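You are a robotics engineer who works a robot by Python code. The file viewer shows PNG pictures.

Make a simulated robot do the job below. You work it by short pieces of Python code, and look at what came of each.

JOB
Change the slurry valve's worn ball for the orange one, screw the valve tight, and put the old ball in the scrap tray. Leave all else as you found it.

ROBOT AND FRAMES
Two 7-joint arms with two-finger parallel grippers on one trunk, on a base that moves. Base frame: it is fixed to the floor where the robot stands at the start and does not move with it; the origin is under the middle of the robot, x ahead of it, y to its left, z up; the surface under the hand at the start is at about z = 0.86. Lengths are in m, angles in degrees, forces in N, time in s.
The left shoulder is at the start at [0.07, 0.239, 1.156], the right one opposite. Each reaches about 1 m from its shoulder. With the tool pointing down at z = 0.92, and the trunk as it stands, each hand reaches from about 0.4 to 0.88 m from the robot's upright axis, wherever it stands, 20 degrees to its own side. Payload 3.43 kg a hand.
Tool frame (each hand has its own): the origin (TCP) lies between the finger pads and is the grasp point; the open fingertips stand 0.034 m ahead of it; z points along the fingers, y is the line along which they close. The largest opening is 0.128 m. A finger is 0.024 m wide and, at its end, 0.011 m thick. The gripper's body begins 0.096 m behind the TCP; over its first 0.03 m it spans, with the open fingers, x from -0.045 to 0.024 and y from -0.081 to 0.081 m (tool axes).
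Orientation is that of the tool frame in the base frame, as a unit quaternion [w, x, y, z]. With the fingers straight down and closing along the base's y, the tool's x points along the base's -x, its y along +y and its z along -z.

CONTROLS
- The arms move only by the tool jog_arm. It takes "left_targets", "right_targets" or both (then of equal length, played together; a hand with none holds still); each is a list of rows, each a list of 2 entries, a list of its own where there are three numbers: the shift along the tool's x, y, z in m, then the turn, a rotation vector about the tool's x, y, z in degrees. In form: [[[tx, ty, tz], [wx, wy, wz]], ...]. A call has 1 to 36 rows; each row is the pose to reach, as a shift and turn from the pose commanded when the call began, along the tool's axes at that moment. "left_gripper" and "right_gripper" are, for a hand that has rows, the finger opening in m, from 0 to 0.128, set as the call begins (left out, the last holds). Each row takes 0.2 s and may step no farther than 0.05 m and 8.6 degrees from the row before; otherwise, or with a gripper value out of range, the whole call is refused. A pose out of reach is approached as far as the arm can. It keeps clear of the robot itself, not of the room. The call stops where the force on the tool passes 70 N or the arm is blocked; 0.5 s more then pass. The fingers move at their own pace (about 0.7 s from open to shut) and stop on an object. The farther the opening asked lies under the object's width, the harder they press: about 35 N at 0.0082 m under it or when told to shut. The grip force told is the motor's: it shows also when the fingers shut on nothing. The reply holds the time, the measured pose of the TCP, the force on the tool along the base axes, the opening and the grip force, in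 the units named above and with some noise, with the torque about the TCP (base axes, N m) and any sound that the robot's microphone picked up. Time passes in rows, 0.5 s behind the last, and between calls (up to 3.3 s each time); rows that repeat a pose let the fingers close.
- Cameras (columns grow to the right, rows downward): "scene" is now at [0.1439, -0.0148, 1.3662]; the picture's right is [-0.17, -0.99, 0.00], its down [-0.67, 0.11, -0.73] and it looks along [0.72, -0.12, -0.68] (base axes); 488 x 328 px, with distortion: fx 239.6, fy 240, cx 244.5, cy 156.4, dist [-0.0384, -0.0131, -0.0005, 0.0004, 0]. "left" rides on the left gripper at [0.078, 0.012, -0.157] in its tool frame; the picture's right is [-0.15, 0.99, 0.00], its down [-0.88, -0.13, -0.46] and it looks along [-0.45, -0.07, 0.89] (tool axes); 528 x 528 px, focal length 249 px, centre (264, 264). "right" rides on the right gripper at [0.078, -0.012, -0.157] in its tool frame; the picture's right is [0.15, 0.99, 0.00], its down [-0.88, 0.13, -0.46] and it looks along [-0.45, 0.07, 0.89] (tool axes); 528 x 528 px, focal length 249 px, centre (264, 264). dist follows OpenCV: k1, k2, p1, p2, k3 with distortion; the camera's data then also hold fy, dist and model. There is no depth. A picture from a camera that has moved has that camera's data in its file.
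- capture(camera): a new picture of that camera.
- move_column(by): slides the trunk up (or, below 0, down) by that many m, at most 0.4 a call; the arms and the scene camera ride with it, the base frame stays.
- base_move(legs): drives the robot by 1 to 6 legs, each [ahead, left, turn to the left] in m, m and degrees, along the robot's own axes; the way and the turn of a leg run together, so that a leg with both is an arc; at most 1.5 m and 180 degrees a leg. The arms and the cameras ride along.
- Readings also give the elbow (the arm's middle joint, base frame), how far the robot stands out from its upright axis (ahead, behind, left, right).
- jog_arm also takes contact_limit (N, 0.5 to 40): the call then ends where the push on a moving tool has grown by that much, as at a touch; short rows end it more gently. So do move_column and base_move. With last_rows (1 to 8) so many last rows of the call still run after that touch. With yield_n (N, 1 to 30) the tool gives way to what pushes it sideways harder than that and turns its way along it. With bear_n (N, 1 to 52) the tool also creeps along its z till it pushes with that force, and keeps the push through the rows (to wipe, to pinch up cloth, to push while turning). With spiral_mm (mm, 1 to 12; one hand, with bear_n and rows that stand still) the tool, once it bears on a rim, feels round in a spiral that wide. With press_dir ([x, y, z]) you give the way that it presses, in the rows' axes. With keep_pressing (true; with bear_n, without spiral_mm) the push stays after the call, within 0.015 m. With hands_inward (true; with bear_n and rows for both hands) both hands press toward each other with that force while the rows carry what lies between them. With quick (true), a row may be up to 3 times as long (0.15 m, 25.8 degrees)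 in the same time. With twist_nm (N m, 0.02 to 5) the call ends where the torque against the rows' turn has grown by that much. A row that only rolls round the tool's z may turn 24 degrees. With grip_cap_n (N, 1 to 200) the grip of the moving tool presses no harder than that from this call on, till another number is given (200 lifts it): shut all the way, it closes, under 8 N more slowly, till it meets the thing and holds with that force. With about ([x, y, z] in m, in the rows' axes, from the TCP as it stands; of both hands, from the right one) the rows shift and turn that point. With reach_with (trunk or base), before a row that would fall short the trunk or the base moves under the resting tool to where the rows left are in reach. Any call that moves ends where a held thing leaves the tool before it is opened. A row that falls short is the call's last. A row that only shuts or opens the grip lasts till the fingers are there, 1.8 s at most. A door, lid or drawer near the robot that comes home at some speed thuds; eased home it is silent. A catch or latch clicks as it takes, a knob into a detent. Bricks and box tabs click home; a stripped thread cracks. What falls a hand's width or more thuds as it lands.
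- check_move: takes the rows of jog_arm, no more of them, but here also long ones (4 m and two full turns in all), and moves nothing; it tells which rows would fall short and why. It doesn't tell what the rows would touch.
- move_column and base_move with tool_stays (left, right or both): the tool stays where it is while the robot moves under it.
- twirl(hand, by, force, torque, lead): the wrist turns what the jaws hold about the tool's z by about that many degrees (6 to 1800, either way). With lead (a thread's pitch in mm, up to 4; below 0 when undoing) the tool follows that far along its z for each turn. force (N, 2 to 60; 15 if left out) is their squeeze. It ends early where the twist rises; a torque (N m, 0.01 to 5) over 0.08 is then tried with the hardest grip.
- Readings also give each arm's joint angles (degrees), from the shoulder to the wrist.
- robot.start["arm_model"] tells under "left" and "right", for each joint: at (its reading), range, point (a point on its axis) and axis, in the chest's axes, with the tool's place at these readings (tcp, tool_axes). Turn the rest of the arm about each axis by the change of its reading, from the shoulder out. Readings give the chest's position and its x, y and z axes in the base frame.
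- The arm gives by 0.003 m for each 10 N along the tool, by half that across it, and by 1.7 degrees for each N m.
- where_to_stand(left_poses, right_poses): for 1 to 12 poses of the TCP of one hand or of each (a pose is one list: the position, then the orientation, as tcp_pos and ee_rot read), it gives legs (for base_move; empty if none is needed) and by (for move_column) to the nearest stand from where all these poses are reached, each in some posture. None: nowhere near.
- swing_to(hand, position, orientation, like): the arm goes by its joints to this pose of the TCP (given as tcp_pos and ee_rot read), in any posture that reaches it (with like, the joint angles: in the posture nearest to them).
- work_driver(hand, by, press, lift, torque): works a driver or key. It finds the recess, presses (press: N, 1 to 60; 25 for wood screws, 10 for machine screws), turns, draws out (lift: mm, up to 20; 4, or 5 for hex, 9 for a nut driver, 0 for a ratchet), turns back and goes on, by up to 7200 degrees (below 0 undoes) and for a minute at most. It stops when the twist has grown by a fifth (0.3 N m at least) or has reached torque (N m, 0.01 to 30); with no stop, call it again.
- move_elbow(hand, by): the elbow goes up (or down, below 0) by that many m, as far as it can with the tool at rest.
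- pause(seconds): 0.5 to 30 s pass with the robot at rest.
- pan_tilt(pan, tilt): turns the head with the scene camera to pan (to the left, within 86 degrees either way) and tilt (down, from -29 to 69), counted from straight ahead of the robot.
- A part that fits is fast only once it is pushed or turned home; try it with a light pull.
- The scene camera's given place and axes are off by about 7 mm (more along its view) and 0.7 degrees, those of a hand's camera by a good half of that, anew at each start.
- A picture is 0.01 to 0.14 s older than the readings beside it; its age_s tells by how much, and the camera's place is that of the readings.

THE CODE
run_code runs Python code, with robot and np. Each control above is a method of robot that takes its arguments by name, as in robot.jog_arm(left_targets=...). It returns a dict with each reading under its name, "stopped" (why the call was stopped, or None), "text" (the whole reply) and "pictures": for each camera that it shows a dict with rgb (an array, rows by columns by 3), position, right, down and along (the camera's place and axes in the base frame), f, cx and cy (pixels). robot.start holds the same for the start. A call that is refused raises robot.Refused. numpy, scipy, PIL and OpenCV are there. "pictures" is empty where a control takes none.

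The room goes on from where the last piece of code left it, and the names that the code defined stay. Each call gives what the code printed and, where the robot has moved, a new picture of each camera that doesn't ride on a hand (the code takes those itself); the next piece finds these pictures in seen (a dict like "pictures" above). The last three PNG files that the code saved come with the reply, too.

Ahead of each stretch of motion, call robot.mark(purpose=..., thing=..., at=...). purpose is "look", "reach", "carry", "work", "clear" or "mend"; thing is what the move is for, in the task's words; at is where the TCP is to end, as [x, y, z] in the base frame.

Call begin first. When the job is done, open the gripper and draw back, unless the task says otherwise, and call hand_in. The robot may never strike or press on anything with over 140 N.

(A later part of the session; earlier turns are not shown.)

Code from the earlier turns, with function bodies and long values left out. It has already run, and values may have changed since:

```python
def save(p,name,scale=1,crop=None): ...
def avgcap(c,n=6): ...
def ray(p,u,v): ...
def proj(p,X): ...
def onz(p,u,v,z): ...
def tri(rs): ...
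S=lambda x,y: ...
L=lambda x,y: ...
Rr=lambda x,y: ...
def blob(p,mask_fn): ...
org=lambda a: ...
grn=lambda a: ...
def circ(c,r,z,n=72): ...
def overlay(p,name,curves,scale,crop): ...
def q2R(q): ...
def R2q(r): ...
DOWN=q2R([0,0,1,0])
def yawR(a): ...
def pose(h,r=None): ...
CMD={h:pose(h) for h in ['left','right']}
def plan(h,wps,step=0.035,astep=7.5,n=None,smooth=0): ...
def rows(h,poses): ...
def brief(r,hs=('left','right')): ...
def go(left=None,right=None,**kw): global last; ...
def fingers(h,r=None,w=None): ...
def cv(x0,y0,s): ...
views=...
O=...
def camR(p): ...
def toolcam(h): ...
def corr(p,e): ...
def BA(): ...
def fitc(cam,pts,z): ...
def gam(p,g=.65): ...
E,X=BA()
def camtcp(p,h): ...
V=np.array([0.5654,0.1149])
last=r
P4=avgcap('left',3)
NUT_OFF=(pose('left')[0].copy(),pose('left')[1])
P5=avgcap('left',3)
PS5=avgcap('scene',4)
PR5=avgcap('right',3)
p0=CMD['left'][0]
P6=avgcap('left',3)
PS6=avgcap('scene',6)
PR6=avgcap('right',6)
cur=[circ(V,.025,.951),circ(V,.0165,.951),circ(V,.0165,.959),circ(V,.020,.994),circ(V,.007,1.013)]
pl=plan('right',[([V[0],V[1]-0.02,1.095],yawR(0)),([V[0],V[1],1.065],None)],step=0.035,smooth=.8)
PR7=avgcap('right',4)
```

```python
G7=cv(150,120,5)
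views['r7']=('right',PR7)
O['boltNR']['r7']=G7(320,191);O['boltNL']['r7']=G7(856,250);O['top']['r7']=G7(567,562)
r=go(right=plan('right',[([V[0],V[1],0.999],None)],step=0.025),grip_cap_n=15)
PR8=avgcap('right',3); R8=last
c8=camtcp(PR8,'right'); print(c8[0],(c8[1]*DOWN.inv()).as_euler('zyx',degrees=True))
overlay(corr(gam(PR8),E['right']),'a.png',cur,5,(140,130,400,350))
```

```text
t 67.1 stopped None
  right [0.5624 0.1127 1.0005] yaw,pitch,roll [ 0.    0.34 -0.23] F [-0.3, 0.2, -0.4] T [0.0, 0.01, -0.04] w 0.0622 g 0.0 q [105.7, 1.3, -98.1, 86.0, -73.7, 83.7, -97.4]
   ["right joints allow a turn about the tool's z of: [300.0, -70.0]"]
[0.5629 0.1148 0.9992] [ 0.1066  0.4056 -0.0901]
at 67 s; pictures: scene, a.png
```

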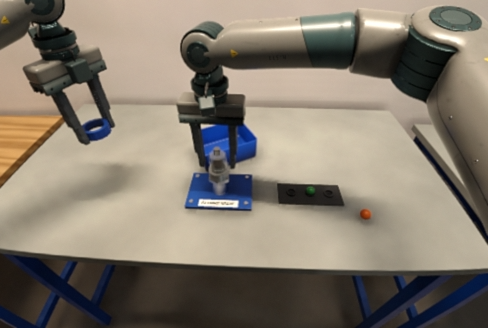

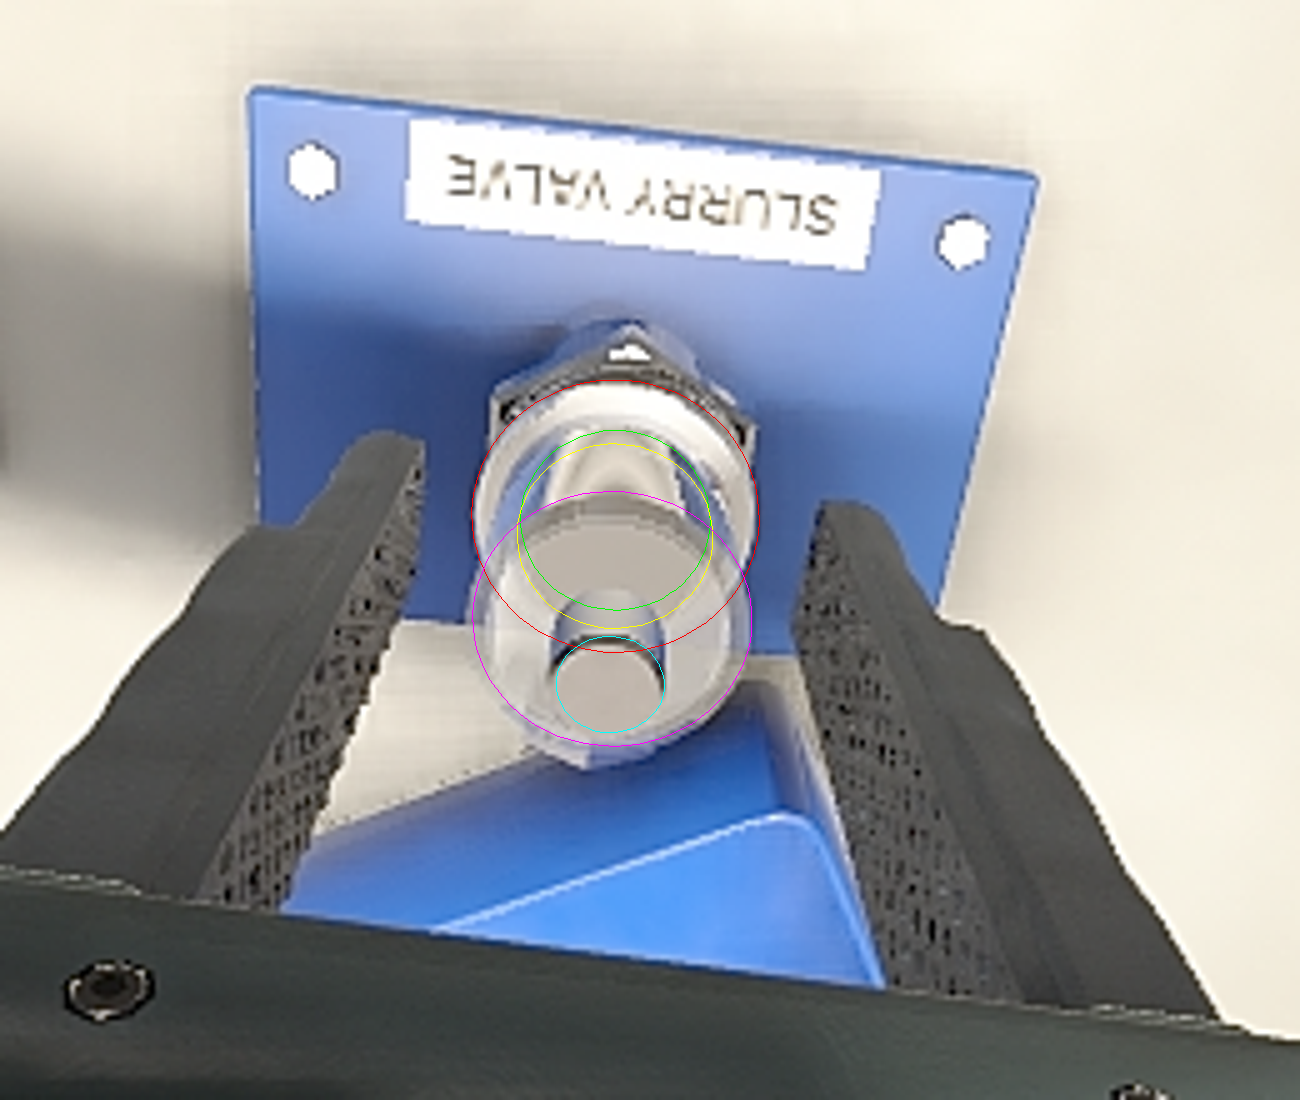

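```python
G8=cv(140,130,5)
views['r8']=('right',PR8)
O['boltNR']['r8']=G8(313,171);O['boltNL']['r8']=G8(963,241);O['top']['r8']=G8(608,687)
t=np.array([V[0]+.0022,V[1],0.999])
r=go(right=[(t,yawR(0))]*6,right_gripper=0.0,grip_cap_n=15)
PR9=avgcap('right',3); R9=last; DOME_CMD=t.copy(); DOME_CAM=camtcp(PR9,'right'); print(DOME_CAM[0])
if 0.035<r['right_width']<0.044 and np.linalg.norm(r['right_force'])<8:
    robot.mark(purpose='carry',thing="slurry valve's clear dome",at=[0.475,-0.07,0.908])
    r=go(right=plan('right',[(t+[0,0,0.05],None)],step=0.012))
    PR10=avgcap('right',3); PS10=avgcap('scene',4); print(camtcp(PR10,'right')[0])
    save(gam(PR10),'b.png',4,(140,130,400,350)); save(gam(PS10),'c.png',10,(175,115,260,215))
save(gam(PR9),'a.png',4,(140,130,400,350))
```

```text
t 68.5 stopped None
  right [0.5655 0.1143 1.    ] yaw,pitch,roll [ 0.    0.34 -0.34] F [-0.3, -0.1, -0.5] T [0.0, -0.01, -0.01] w 0.0405 g 9.1 q [105.5, 1.1, -98.2, 85.3, -73.7, 83.9, -97.9]
   ['left_mean force: [0.14, 0.41, -0.41]', 'right_mean force: [-0.04, 0.12, -0.04]', "right joints allow a turn about the tool's z of: [300.0, -70.0]"]
[0.567  0.1158 0.9987]
t 70.3 stopped None
  right [0.5648 0.1144 1.0492] yaw,pitch,roll [ 0.    0.11 -0.11] F [0.3, 0.6, -0.7] T [0.02, 0.01, -0.04] w 0.0403 g 13.3 q [109.3, 1.1, -96.0, 83.4, -70.3, 86.9, -99.3]
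   ["right joints allow a turn about the tool's z of: [280.0, -70.0]"]
[0.5659 0.1163 1.0478]
at 70 s; pictures: scene, b.png, c.png, a.png
```

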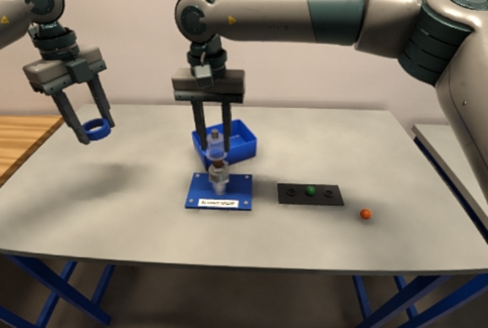

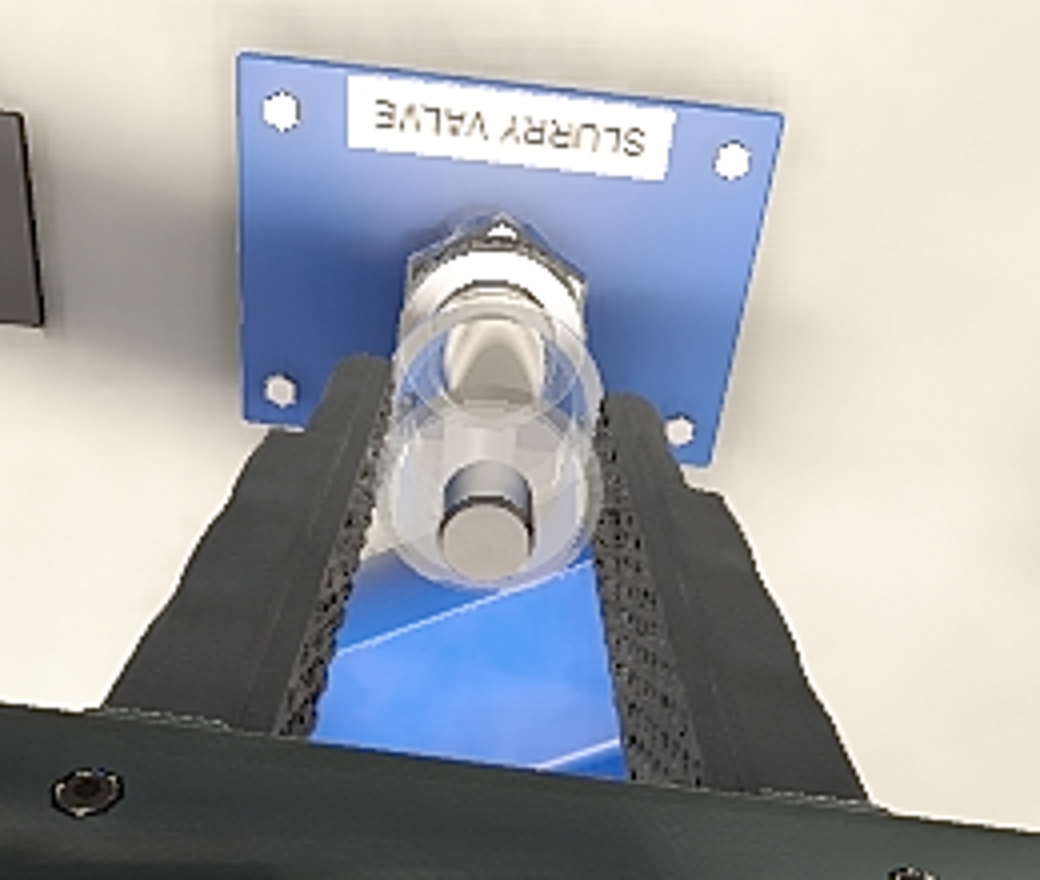

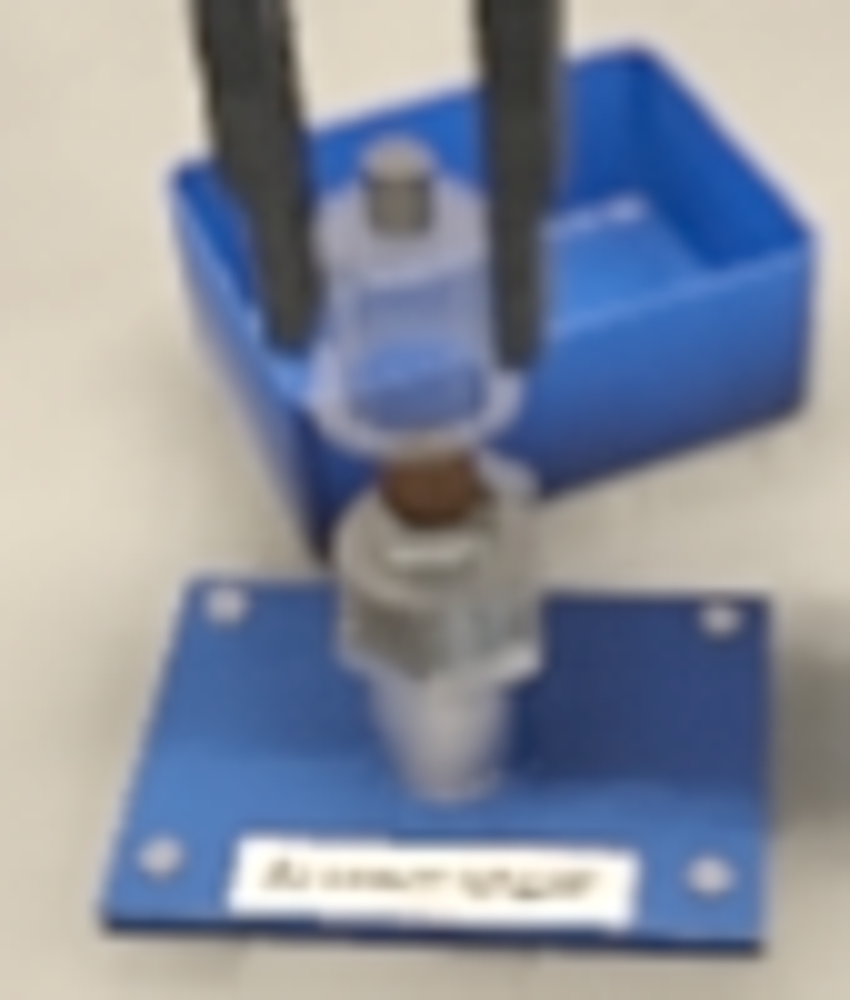

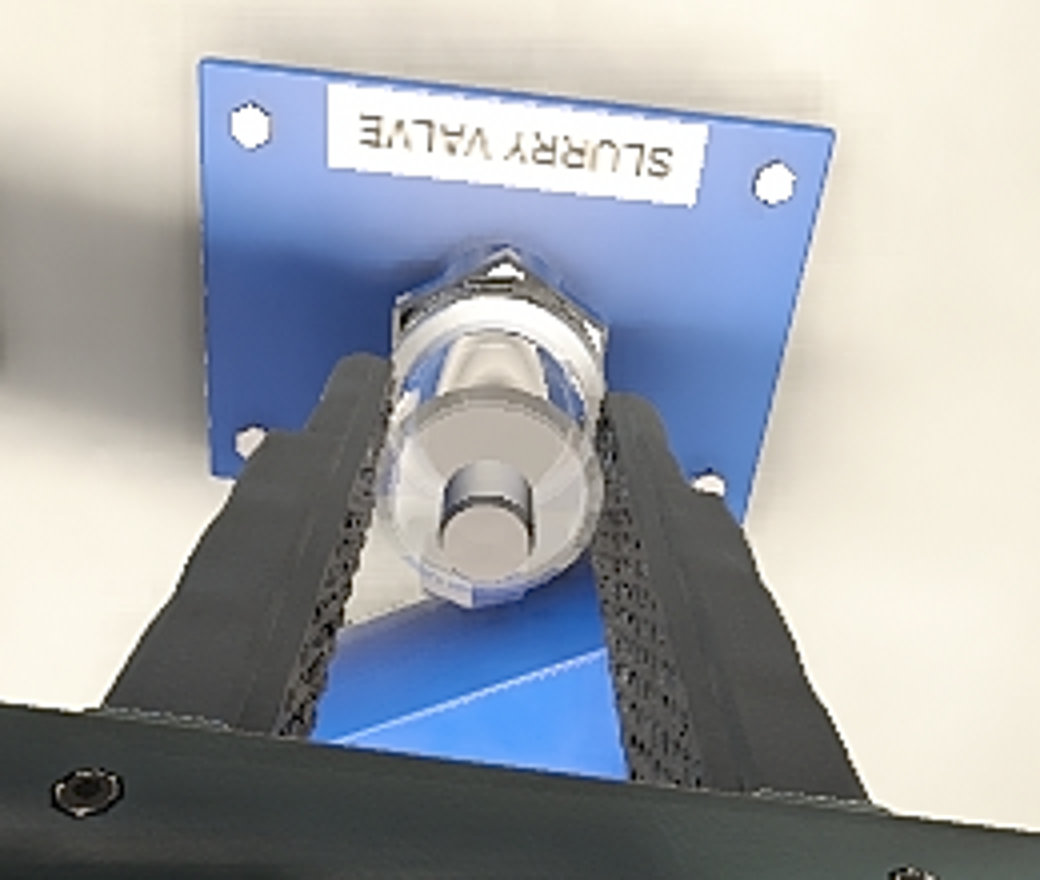

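```python
R10=last
print('edge',onz(corr(PS10,E['scene']),290,269,.86))
D=np.array([0.475,-0.04])
pl=plan('right',[([D[0]+.01,D[1]+.02,1.045],None),([D[0],D[1],0.99],None),([D[0],D[1],0.921],None)],step=0.035,smooth=1)
print(robot.check_move(right_targets=rows('right',pl))['text'])
robot.mark(purpose='carry',thing="slurry valve's clear dome",at=[D[0],D[1],0.909])
r=go(right=pl)
r=go(right=[(np.array([D[0],D[1],z]),yawR(0)) for z in np.arange(0.919,0.899,-0.002)],contact_limit=3)
PR11=avgcap('right',3); print(camtcp(PR11,'right')[0]); R11=last
save(gam(PR11),'a.png',4,(140,130,400,350))
```

```text
edge [ 0.3713 -0.0644  0.86  ]
every row is in reach
t 73.1 stopped None
  right [ 0.4724 -0.0421  0.9222] yaw,pitch,roll [ 0.    0.11 -0.11] F [-0.7, -0.7, -1.2] T [-0.01, -0.02, 0.01] w 0.0403 g 13.4 q [102.4, 22.3, -103.7, 120.4, -84.6, 76.7, -83.9]
   ["right joints allow a turn about the tool's z of: [260.0, -80.0]"]
t 75.1 stopped stopped in row 7 (right hand): the force on the tool changed by as much as was asked; the commanded pose now lies on the row's line, as far along as the tool got
  right [ 0.4726 -0.0417  0.912 ] yaw,pitch,roll [ 0.    0.11 -0.11] F [-0.6, 0.3, 0.5] T [-0.01, -0.01, 0.02] w 0.0403 g 13.4 q [101.3, 22.2, -104.2, 120.3, -85.9, 76.3, -83.6]
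   ["right joints allow a turn about the tool's z of: [280.0, -80.0]", "stopped in row 7 (right hand): the force on the tool changed by as much as was asked; the commanded pose now lies on the row's line, as far along as the tool got"]
[ 0.4726 -0.0384  0.9109]
at 75 s; pictures: scene, a.png
```

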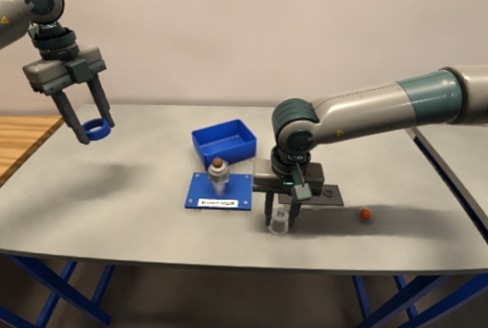

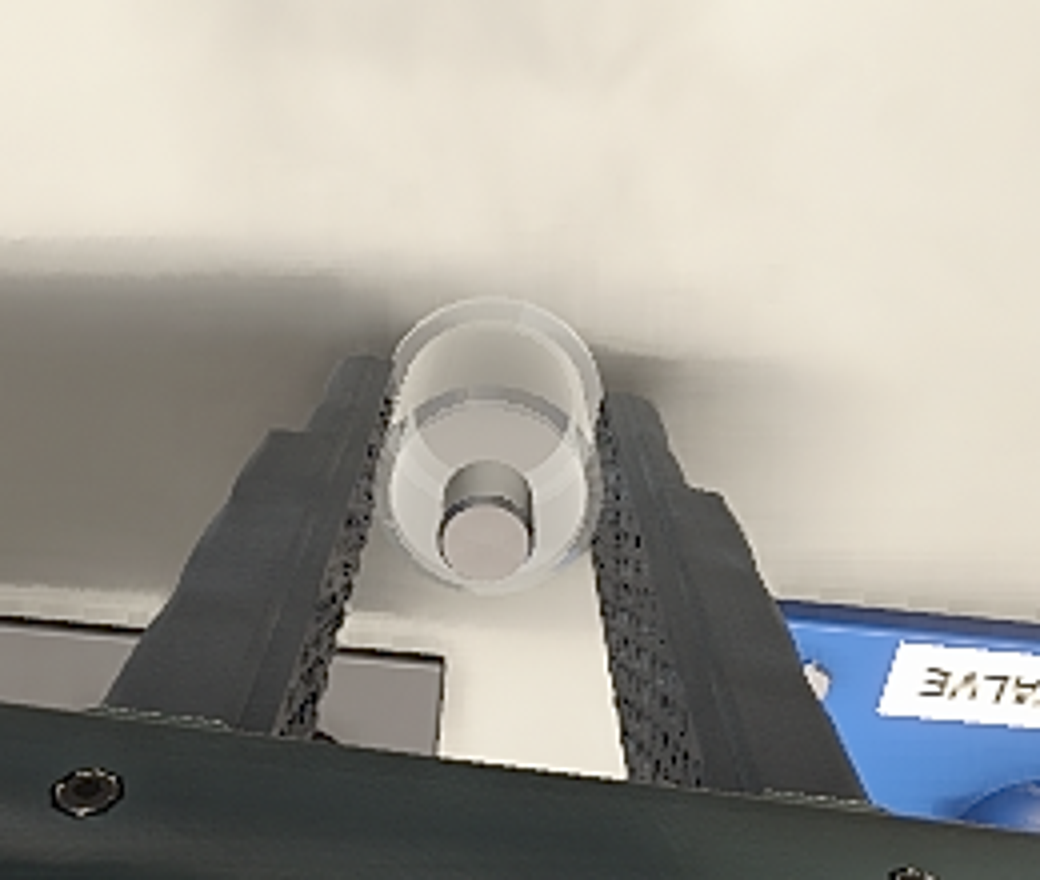

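```python
CMD['right']=(np.array([D[0],D[1],0.911]),yawR(0))
DOME_TAB=camtcp(PR11,'right')
K6=cv(405,180,12)
views['r6']=('right',PR6)
O['top']['r6']=K6(888,621);O['ball']['r6']=K6(647,513);O['boltNL']['r6']=K6(797,114)
E,X=BA()
def sph(p,c,rad):
    d=np.array(c)-p['position']; Ld=np.linalg.norm(d); d/=Ld
    a=np.cross(d,[0,1,0]);a/=np.linalg.norm(a);b=np.cross(d,a);t=np.linspace(0,2*np.pi,60)[:,None]
    return np.array(c)+rad*(np.cos(t)*a+np.sin(t)*b)
V=X['top'][:2].copy()
PS11=avgcap('scene',8)
for p,n,s,cr in ((corr(PR6,E['right']),'a.png',20,(428,198,490,245)),(corr(PS11,E['scene']),'b.png',26,(200,152,236,188))):
    overlay(p,n,[circ(V,.024,.949),circ(V,.0165,.949),circ(V,.0165,.959),sph(p,[*V,.9675],.0125),circ(V,.007,X['top'][2])],s,cr)
```

```text
rms 0.9677407967090236
scene [-0.0024 -0.0007  0.0066] [ 0.4904  0.0294 -0.2172]
left [-0.0032  0.0022  0.0017] [ 0.1164 -0.2267  0.2058]
right [0.0022 0.0056 0.0029] [ 0.3287 -0.1759 -0.514 ]
[ 0.0112  0.0337  0.0017 -0.0003  0.0206 -0.1029  0.0305  0.0555]
boltNL [0.5169 0.182  0.875 ] [0.0004 0.0004 0.0018]
boltNR [0.5243 0.0427 0.8747] [0.0004 0.0003 0.0016]
boltFL [0.6067 0.1869 0.8746] [0.0004 0.0004 0.0018]
boltFR [0.6139 0.0472 0.874 ] [0.0004 0.0004 0.0016]
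top [0.5655 0.1147 1.0128] [0.0002 0.0001 0.0014]
ball [0.5655 0.1151 0.9665] [0.0004 0.0004 0.0016]
nuttop [0.5642 0.1147 0.9566] [0.0007 0.0004 0.0017]
orange [ 0.517  -0.2537  0.8731] [0.0009 0.0008 0.0021]
green [ 0.5772 -0.1249  0.8777] [0.0007 0.0007 0.0018]
matNL [ 0.5383 -0.0427  0.8629] [0.0005 0.0005 0.0017]
matFL [ 0.6059 -0.0387  0.8647] [0.0007 0.0005 0.0018]
matNR [ 0.5473 -0.2112  0.8629] [0.0007 0.0008 0.0019]
matFR [ 0.6159 -0.2074  0.8633] [0.0008 0.0008 0.0018]
at 75 s; pictures: a.png, b.png
```

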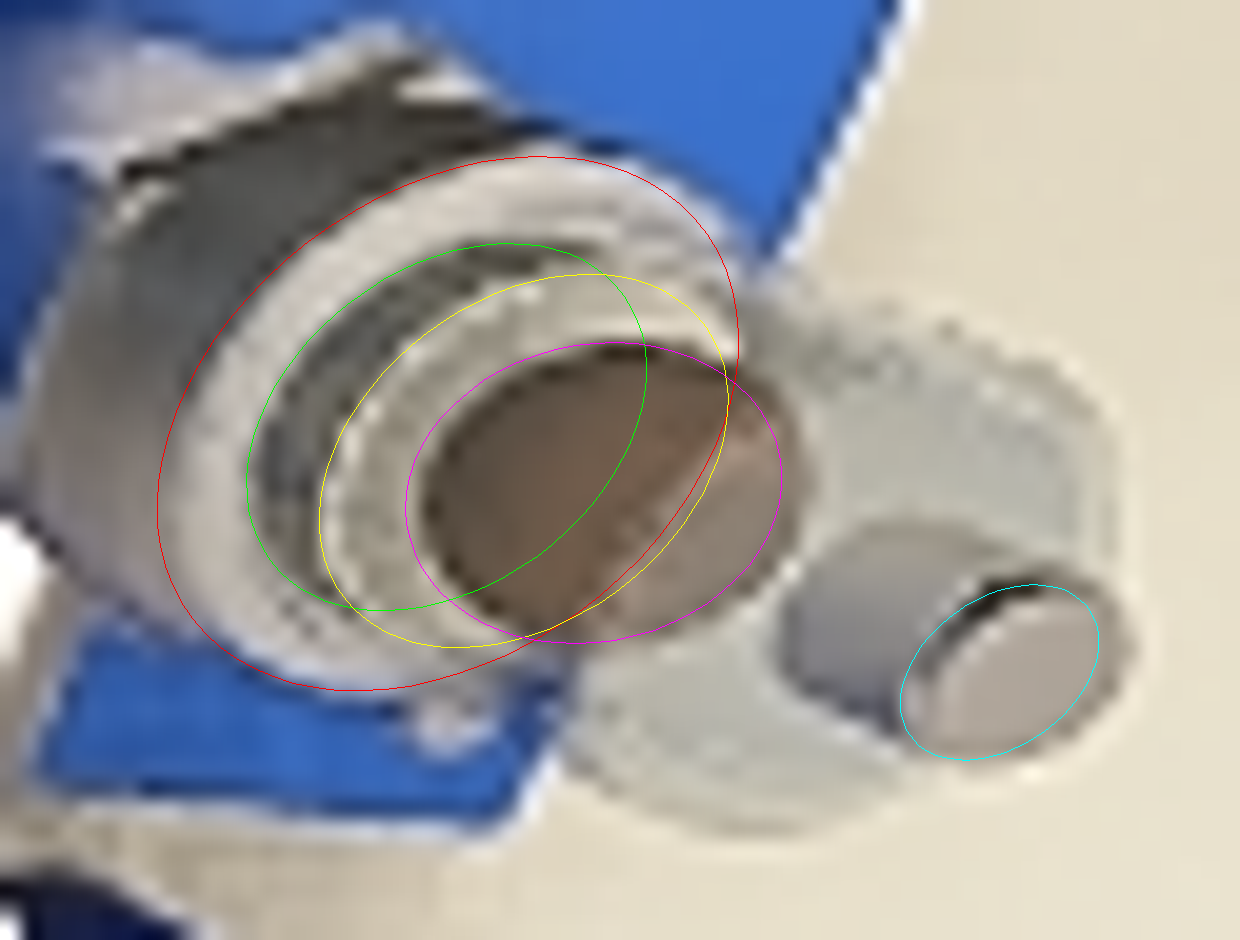

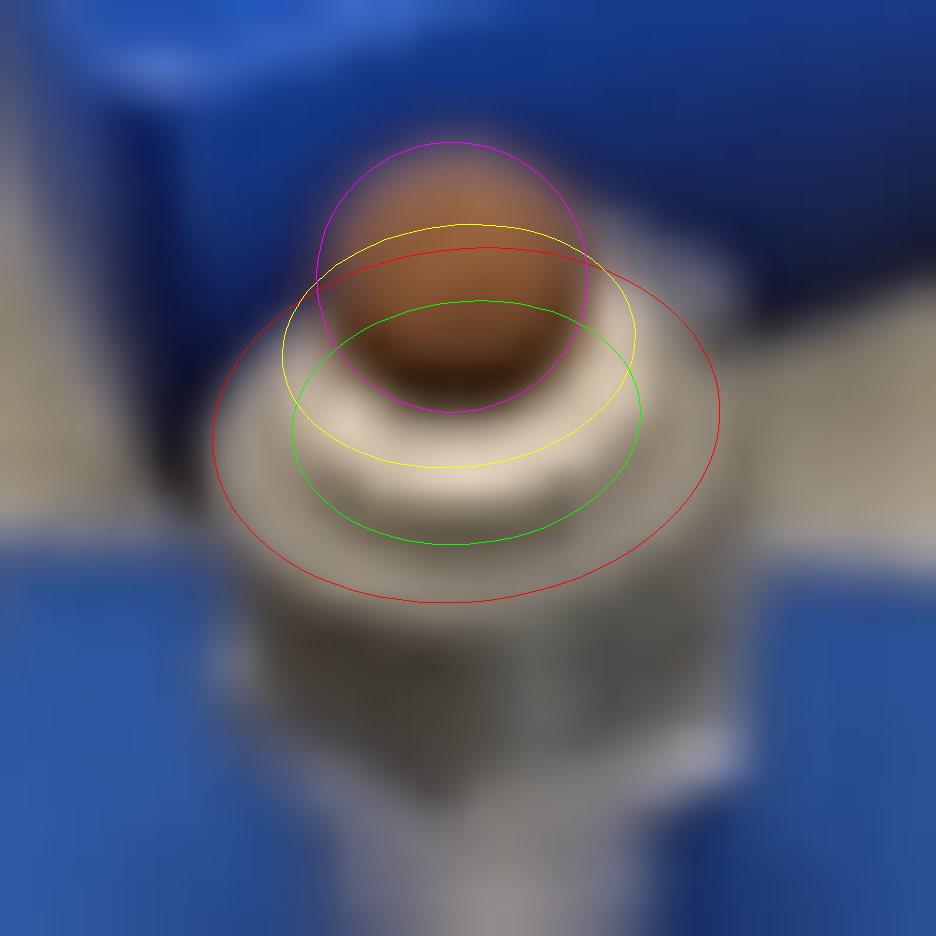

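```python
robot.mark(purpose='clear',thing="slurry valve's clear dome",at=[D[0],D[1],0.911])
r=go(right=[CMD['right']],right_gripper=0.058)
robot.mark(purpose='reach',thing="worn ball",at=[V[0],V[1],0.9945])
VR=np.array([0.567,0.1145])
pl=plan('right',[([D[0],D[1],1.0],None),([D[0]+.025,D[1]+.04,1.04],None),([VR[0],VR[1],1.04],None),([VR[0],VR[1],1.022],None)],step=0.035,smooth=.8)
r=go(right=pl)
PR12=avgcap('right',3); print(camtcp(PR12,'right')[0]); R12=last
p=corr(PR12,E['right'])
overlay(p,'a.png',[circ(V,.024,.9475),circ(V,.0165,.957),sph(p,[*V,.9668],.0125)],6,(170,150,360,310))
save(PR12,'b.png',2)
```

```text
t 75.7 stopped None
  right [ 0.4712 -0.0411  0.9115] yaw,pitch,roll [ 0.    0.11 -0.11] F [-0.2, -0.7, -0.4] T [-0.03, 0.02, 0.01] w 0.0586 g 0.1 q [101.3, 22.0, -104.2, 120.4, -85.9, 76.3, -83.5]
   ['left_mean force: [0.16, 0.04, -0.35]', 'right_mean force: [0.17, 0.13, -0.48]', "right joints allow a turn about the tool's z of: [280.0, -80.0]"]
t 78.6 stopped None
  right [0.5638 0.1132 1.0224] yaw,pitch,roll [ 0.    0.23 -0.11] F [0.2, 0.5, 0.6] T [-0.01, 0.01, -0.01] w 0.0586 g 0.1 q [106.7, 1.3, -96.0, 84.7, -72.9, 86.2, -98.1]
   ["right joints allow a turn about the tool's z of: [300.0, -70.0]"]
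[0.565  0.1139 1.0225]
at 79 s; pictures: scene, a.png, b.png
```

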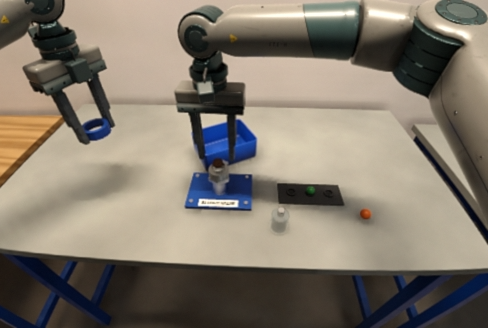

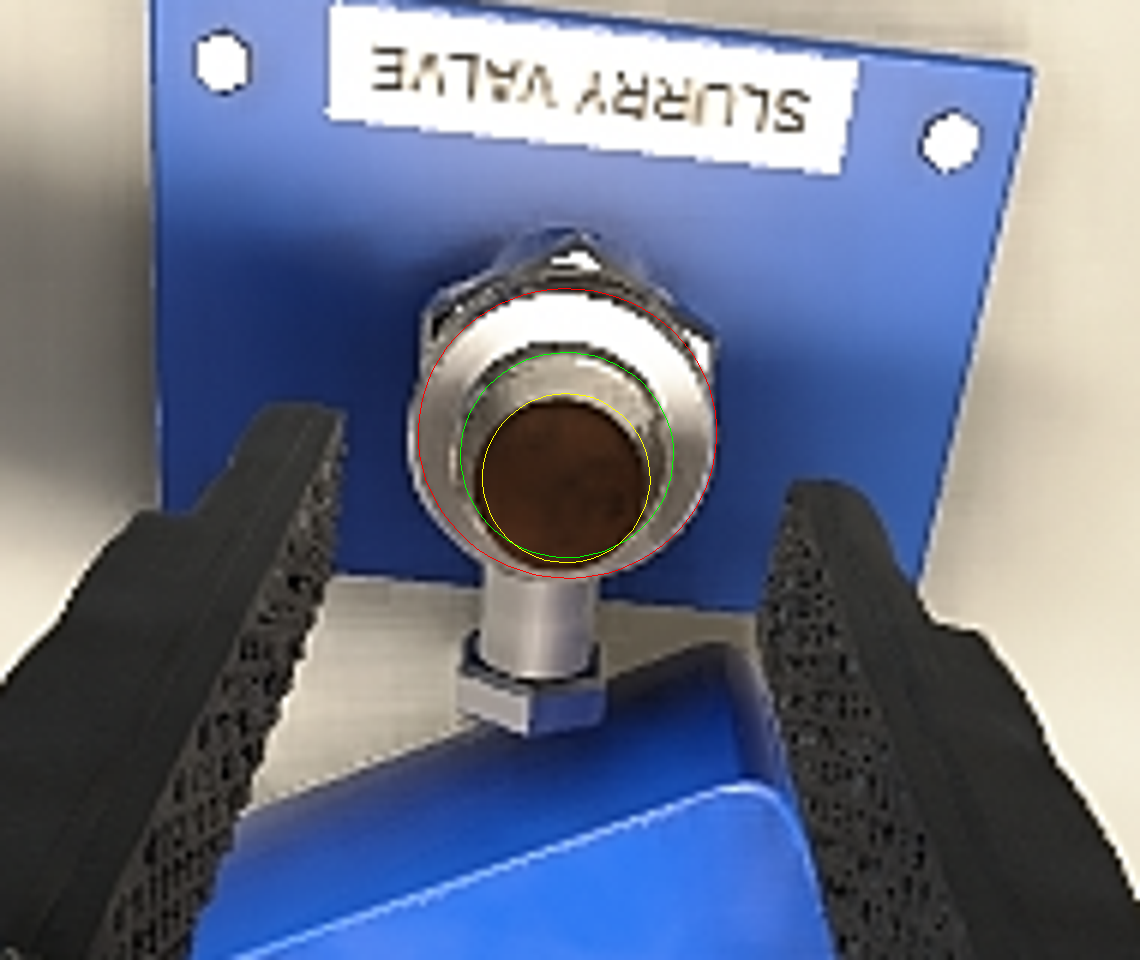

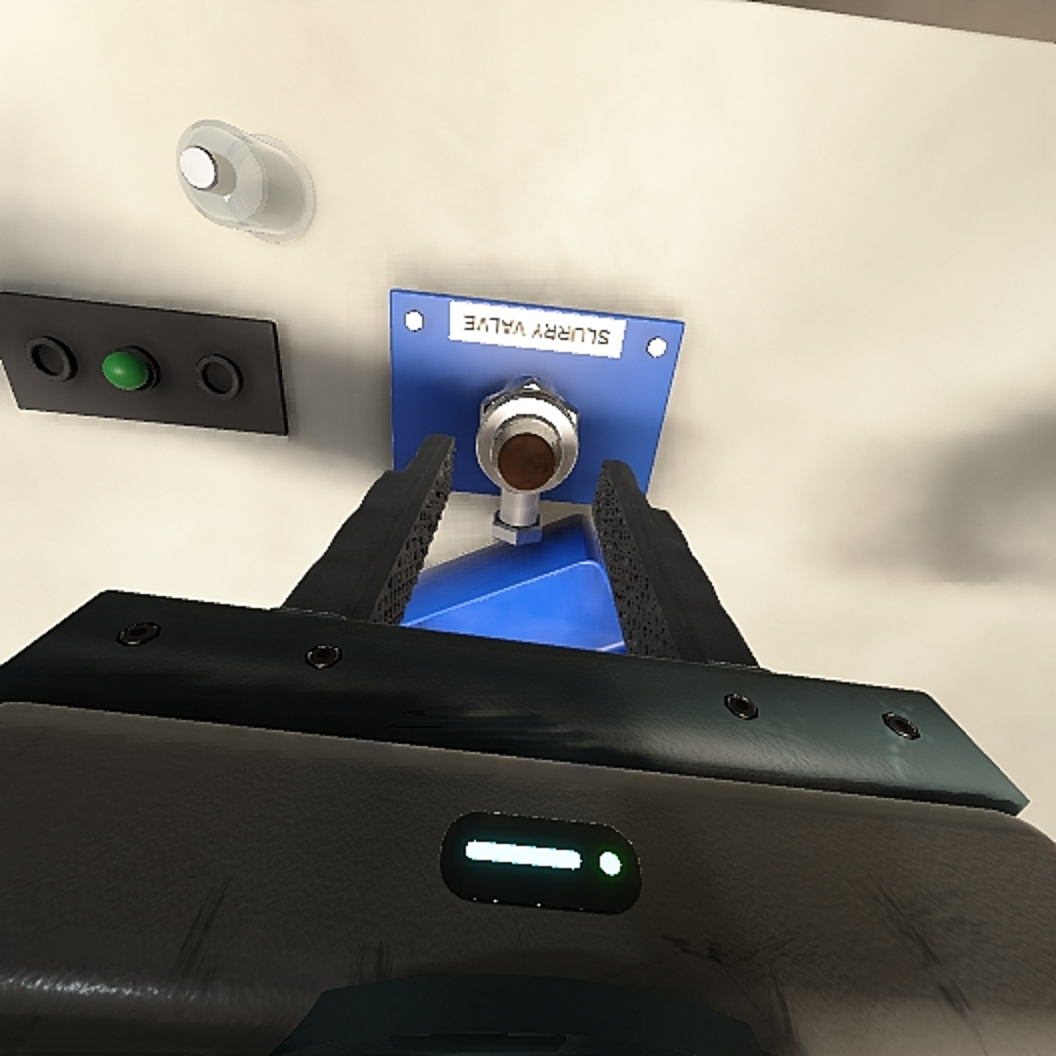

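```python
t=np.array([VR[0]+.001,VR[1]+.0003,0.9942])
r=go(right=plan('right',[(t,None)],step=0.015),right_gripper=0.04)
r=go(right=[CMD['right']],right_gripper=0.0,grip_cap_n=12)
PR13=avgcap('right',3); BALL_CAM=camtcp(PR13,'right'); print(BALL_CAM[0]); R13=last; BALL_CMD=t.copy()
PS13=avgcap('scene',5)
p=corr(gam(PR13),E['right'])
overlay(p,'a.png',[circ(V,.024,.9475),circ(V,.0165,.957),sph(p,[*V,.9668],.0125)],6,(170,150,360,310))
save(gam(PS13),'b.png',14,(185,145,255,205))
# tray rim
ps=corr(PS11,E['scene'])
save(PS11,'c.png',10,(180,110,270,180))
```

```text
t 79.7 stopped None
  right [0.5656 0.1142 0.9948] yaw,pitch,roll [ 0.12  0.23 -0.34] F [0.1, 0.0, 0.7] T [0.02, -0.04, 0.0] w 0.0421 g 0.1 q [105.2, 1.1, -98.3, 85.3, -74.0, 83.8, -97.9]
   ["right joints allow a turn about the tool's z of: [300.0, -70.0]"]
t 81.4 stopped None
  right [0.5654 0.1143 0.9946] yaw,pitch,roll [ 0.11  0.11 -0.23] F [-0.2, -0.4, -0.1] T [0.0, 0.04, 0.04] w 0.0246 g 10.4 q [105.2, 1.2, -98.2, 85.5, -74.2, 83.6, -97.8]
   ['left_mean force: [0.08, -0.08, -0.06]', 'right_mean force: [0.05, 0.09, 0.05]', "right joints allow a turn about the tool's z of: [300.0, -70.0]"]
[0.5659 0.1153 0.9941]
at 82 s; pictures: scene, a.png, b.png, c.png
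```

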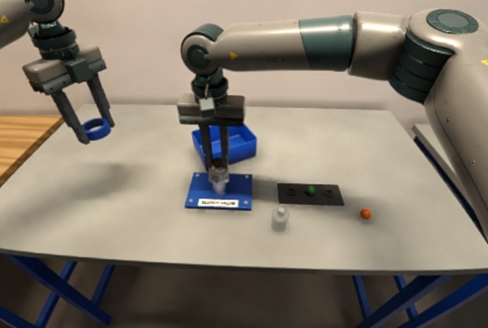

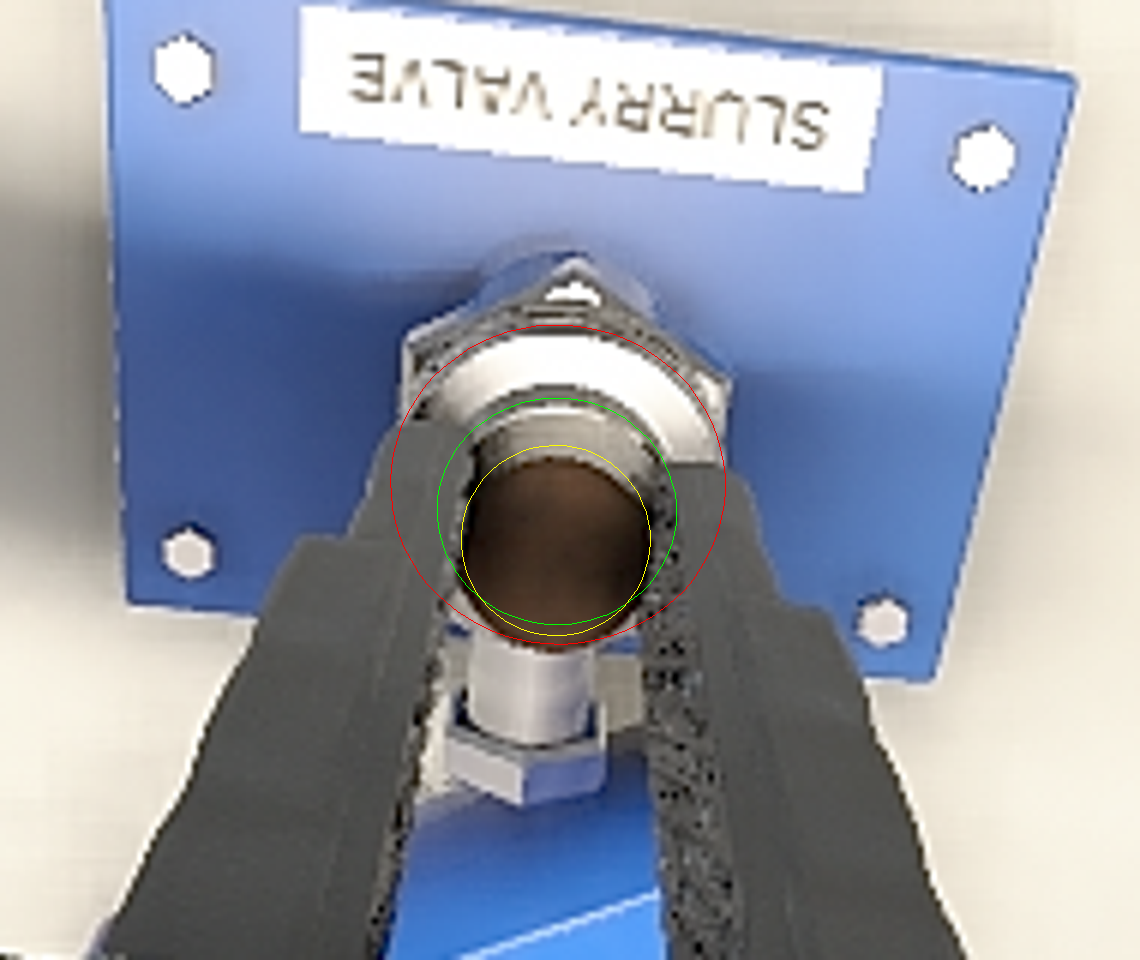

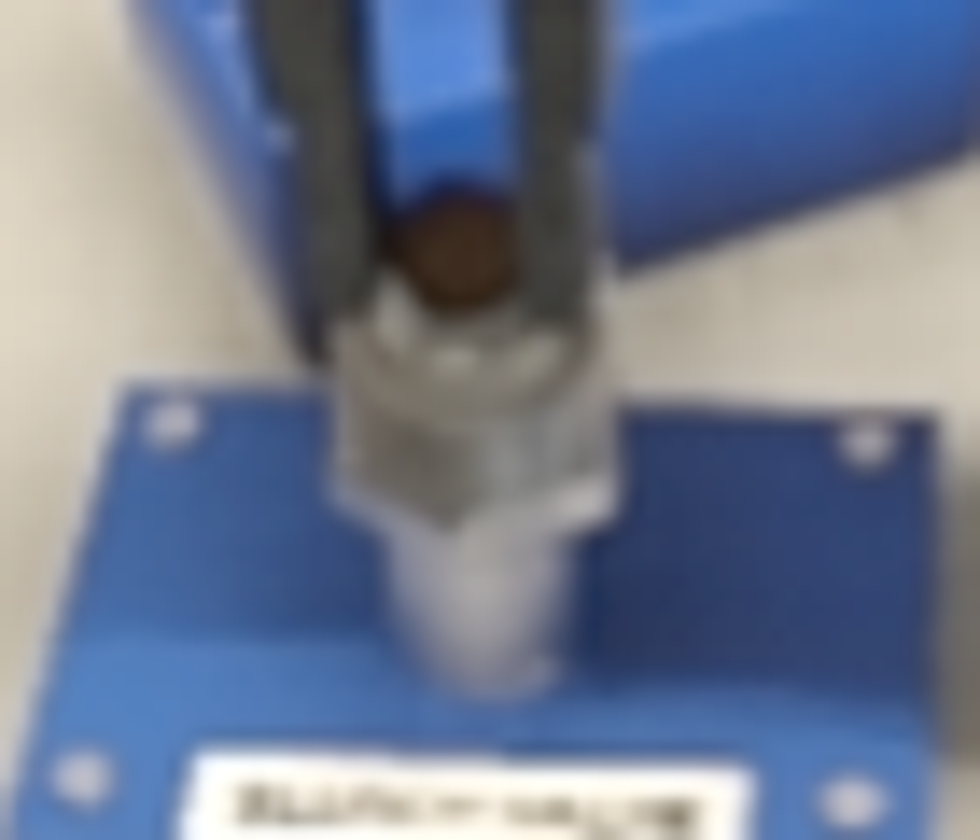

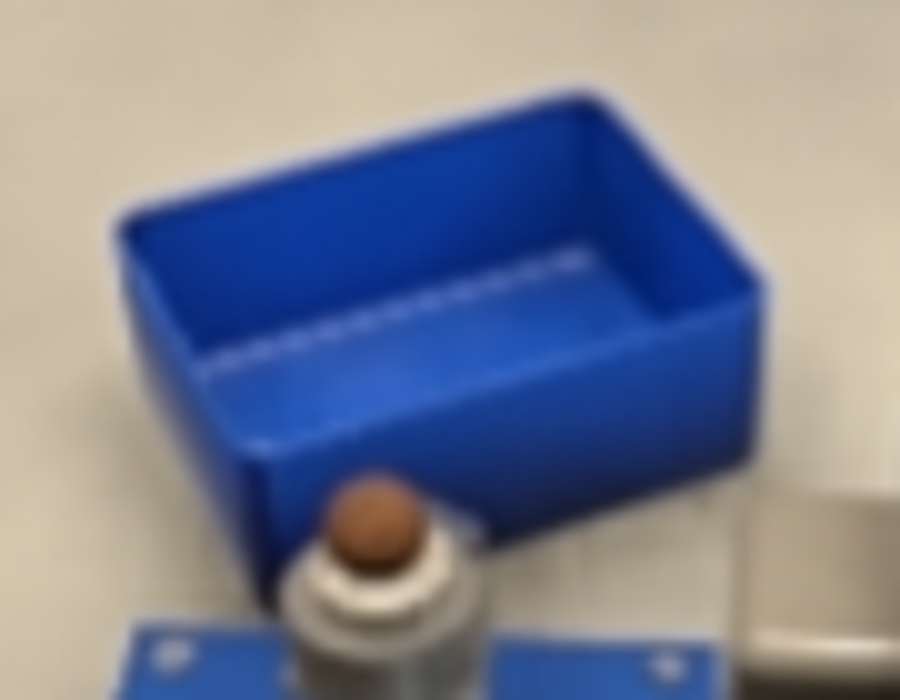

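```python
T=cv(180,110,10)
rim=np.array([onz(ps,*T(*uv),0.927) for uv in [(115,222),(590,85),(772,288),(252,455)]]); print(rim,rim.mean(0))
TC=rim.mean(0)[:2]+[0.0,-0.008]
pl=plan('right',[([t[0],t[1],1.035],None),([TC[0],TC[1],1.02],None),([TC[0],TC[1],0.918],None)],step=0.03,smooth=.9)
ck=robot.check_move(right_targets=rows('right',pl+[(np.array([TC[0],TC[1],.9]),yawR(0))]))['text']; print(ck)
if ck.startswith('every'):
    robot.mark(purpose='carry',thing="worn ball",at=[TC[0],TC[1],0.904])
    r=go(right=pl)
    PR14=avgcap('right',3); print(camtcp(PR14,'right')[0])
    save(gam(PR14),'a.png',2)
```

```text
[[0.7367 0.2292 0.927 ]
 [0.8276 0.0911 0.927 ]
 [0.7222 0.025  0.927 ]
 [0.6334 0.1637 0.927 ]] [0.73   0.1273 0.927 ]
every row is in reach
t 85.0 stopped None
  right [0.728  0.1185 0.917 ] yaw,pitch,roll [ 0.12  0.23 -0.23] F [-0.6, -0.2, 0.5] T [-0.03, 0.02, -0.03] w 0.0246 g 9.8 q [93.8, -11.9, -100.6, 38.6, -78.9, 85.9, -130.3]
   ["right joints allow a turn about the tool's z of: [310.0, -40.0]"]
[0.7278 0.1188 0.9174]
at 85 s; pictures: scene, a.png
```

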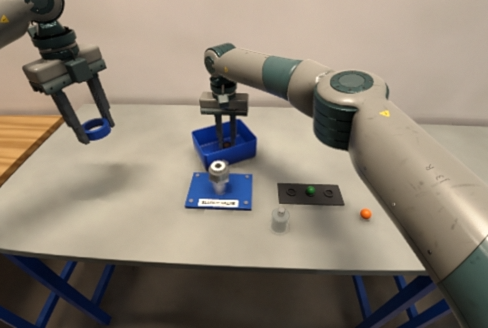

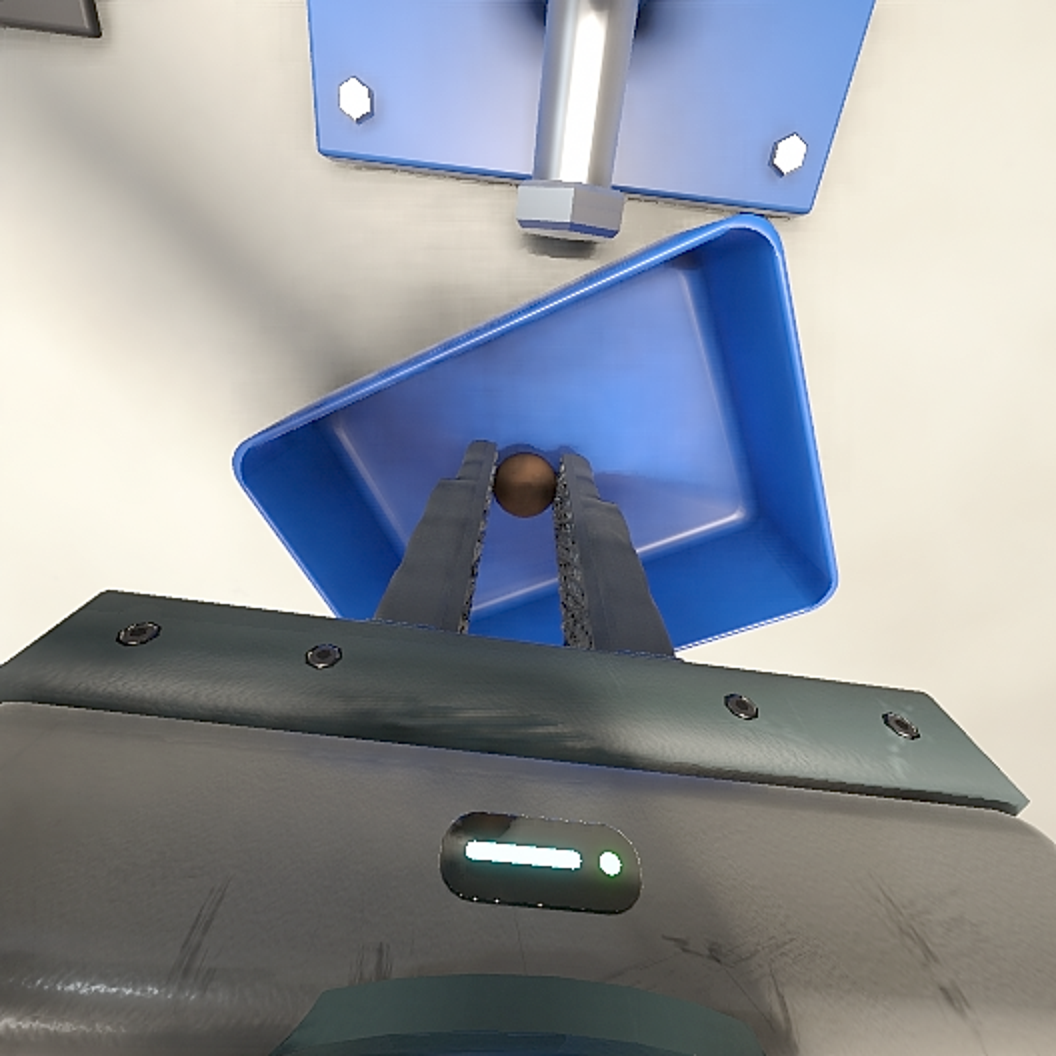

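```python
r=go(right=[(np.array([TC[0],TC[1],z]),yawR(0)) for z in np.arange(0.915,0.895,-0.0025)],contact_limit=2.5)
zt=r['right_tcp_pos'][2]
CMD['right']=(np.array([TC[0],TC[1],zt+0.0005]),yawR(0))
robot.mark(purpose='clear',thing="worn ball",at=[TC[0],TC[1],zt])
r=go(right=[CMD['right']],right_gripper=0.046)
OB=X['orange']
pl=plan('right',[([TC[0],TC[1],1.015],None),([OB[0]+.002,OB[1],1.0],None),([OB[0]+.002,OB[1],0.94],None)],step=0.038,smooth=.8)
print(robot.check_move(right_targets=rows('right',pl))['text'])
robot.mark(purpose='reach',thing="orange ball",at=[OB[0],OB[1],0.900])
r=go(right=pl)
PR15=avgcap('right',3); print(camtcp(PR15,'right')[0]); R15=last
p=corr(PR15,E['right'])
overlay(p,'a.png',[sph(p,OB,.0125)],6,(170,150,360,310))
PS15=avgcap('scene',5); save(PS15,'c.png',10,(180,110,270,200))
b=blob(PR15,org); print(b,onz(p,*b[0],0.8725))
```

```text
t 87.0 stopped stopped in row 8 (right hand): the force on the tool changed by as much as was asked; the commanded pose now lies on the row's line, as far along as the tool got
  right [0.729  0.1182 0.9038] yaw,pitch,roll [ 0.12  0.23 -0.34] F [-0.7, -0.9, 1.5] T [-0.04, -0.05, 0.0] w 0.0246 g 10.4 q [92.6, -12.1, -100.9, 38.1, -79.4, 85.1, -130.6]
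   ["right joints allow a turn about the tool's z of: [310.0, -40.0]", "stopped in row 8 (right hand): the force on the tool changed by as much as was asked; the commanded pose now lies on the row's line, as far along as the tool got"]
t 88.0 stopped None
  right [0.7289 0.1185 0.9036] yaw,pitch,roll [ 0.12  0.57 -0.34] F [-0.4, -0.3, -0.6] T [0.0, -0.01, -0.03] w 0.0454 g 0.1 q [92.6, -12.2, -100.9, 37.8, -79.4, 85.2, -130.7]
   ['left_mean force: [0.1, 0.19, -0.39]', 'right_mean force: [0.18, 0.14, 0.35]', "right joints allow a turn about the tool's z of: [310.0, -40.0]"]
every row is in reach
t 93.5 stopped None
  right [ 0.5179 -0.2541  0.9405] yaw,pitch,roll [-0.    0.23  0.11] F [0.3, 0.4, -0.2] T [0.02, -0.02, -0.02] w 0.0454 g 0.0 q [101.8, 51.4, -101.6, 120.3, -84.7, 84.2, -112.2]
   ["right joints allow a turn about the tool's z of: [280.0, -60.0]"]
[ 0.5182 -0.2525  0.9395]
(array([259.7895, 232.3801]), array([251, 225,  21,  14, 171], dtype=int32)) [ 0.526  -0.2543  0.8725]
at 94 s; pictures: scene, a.png, c.png
```

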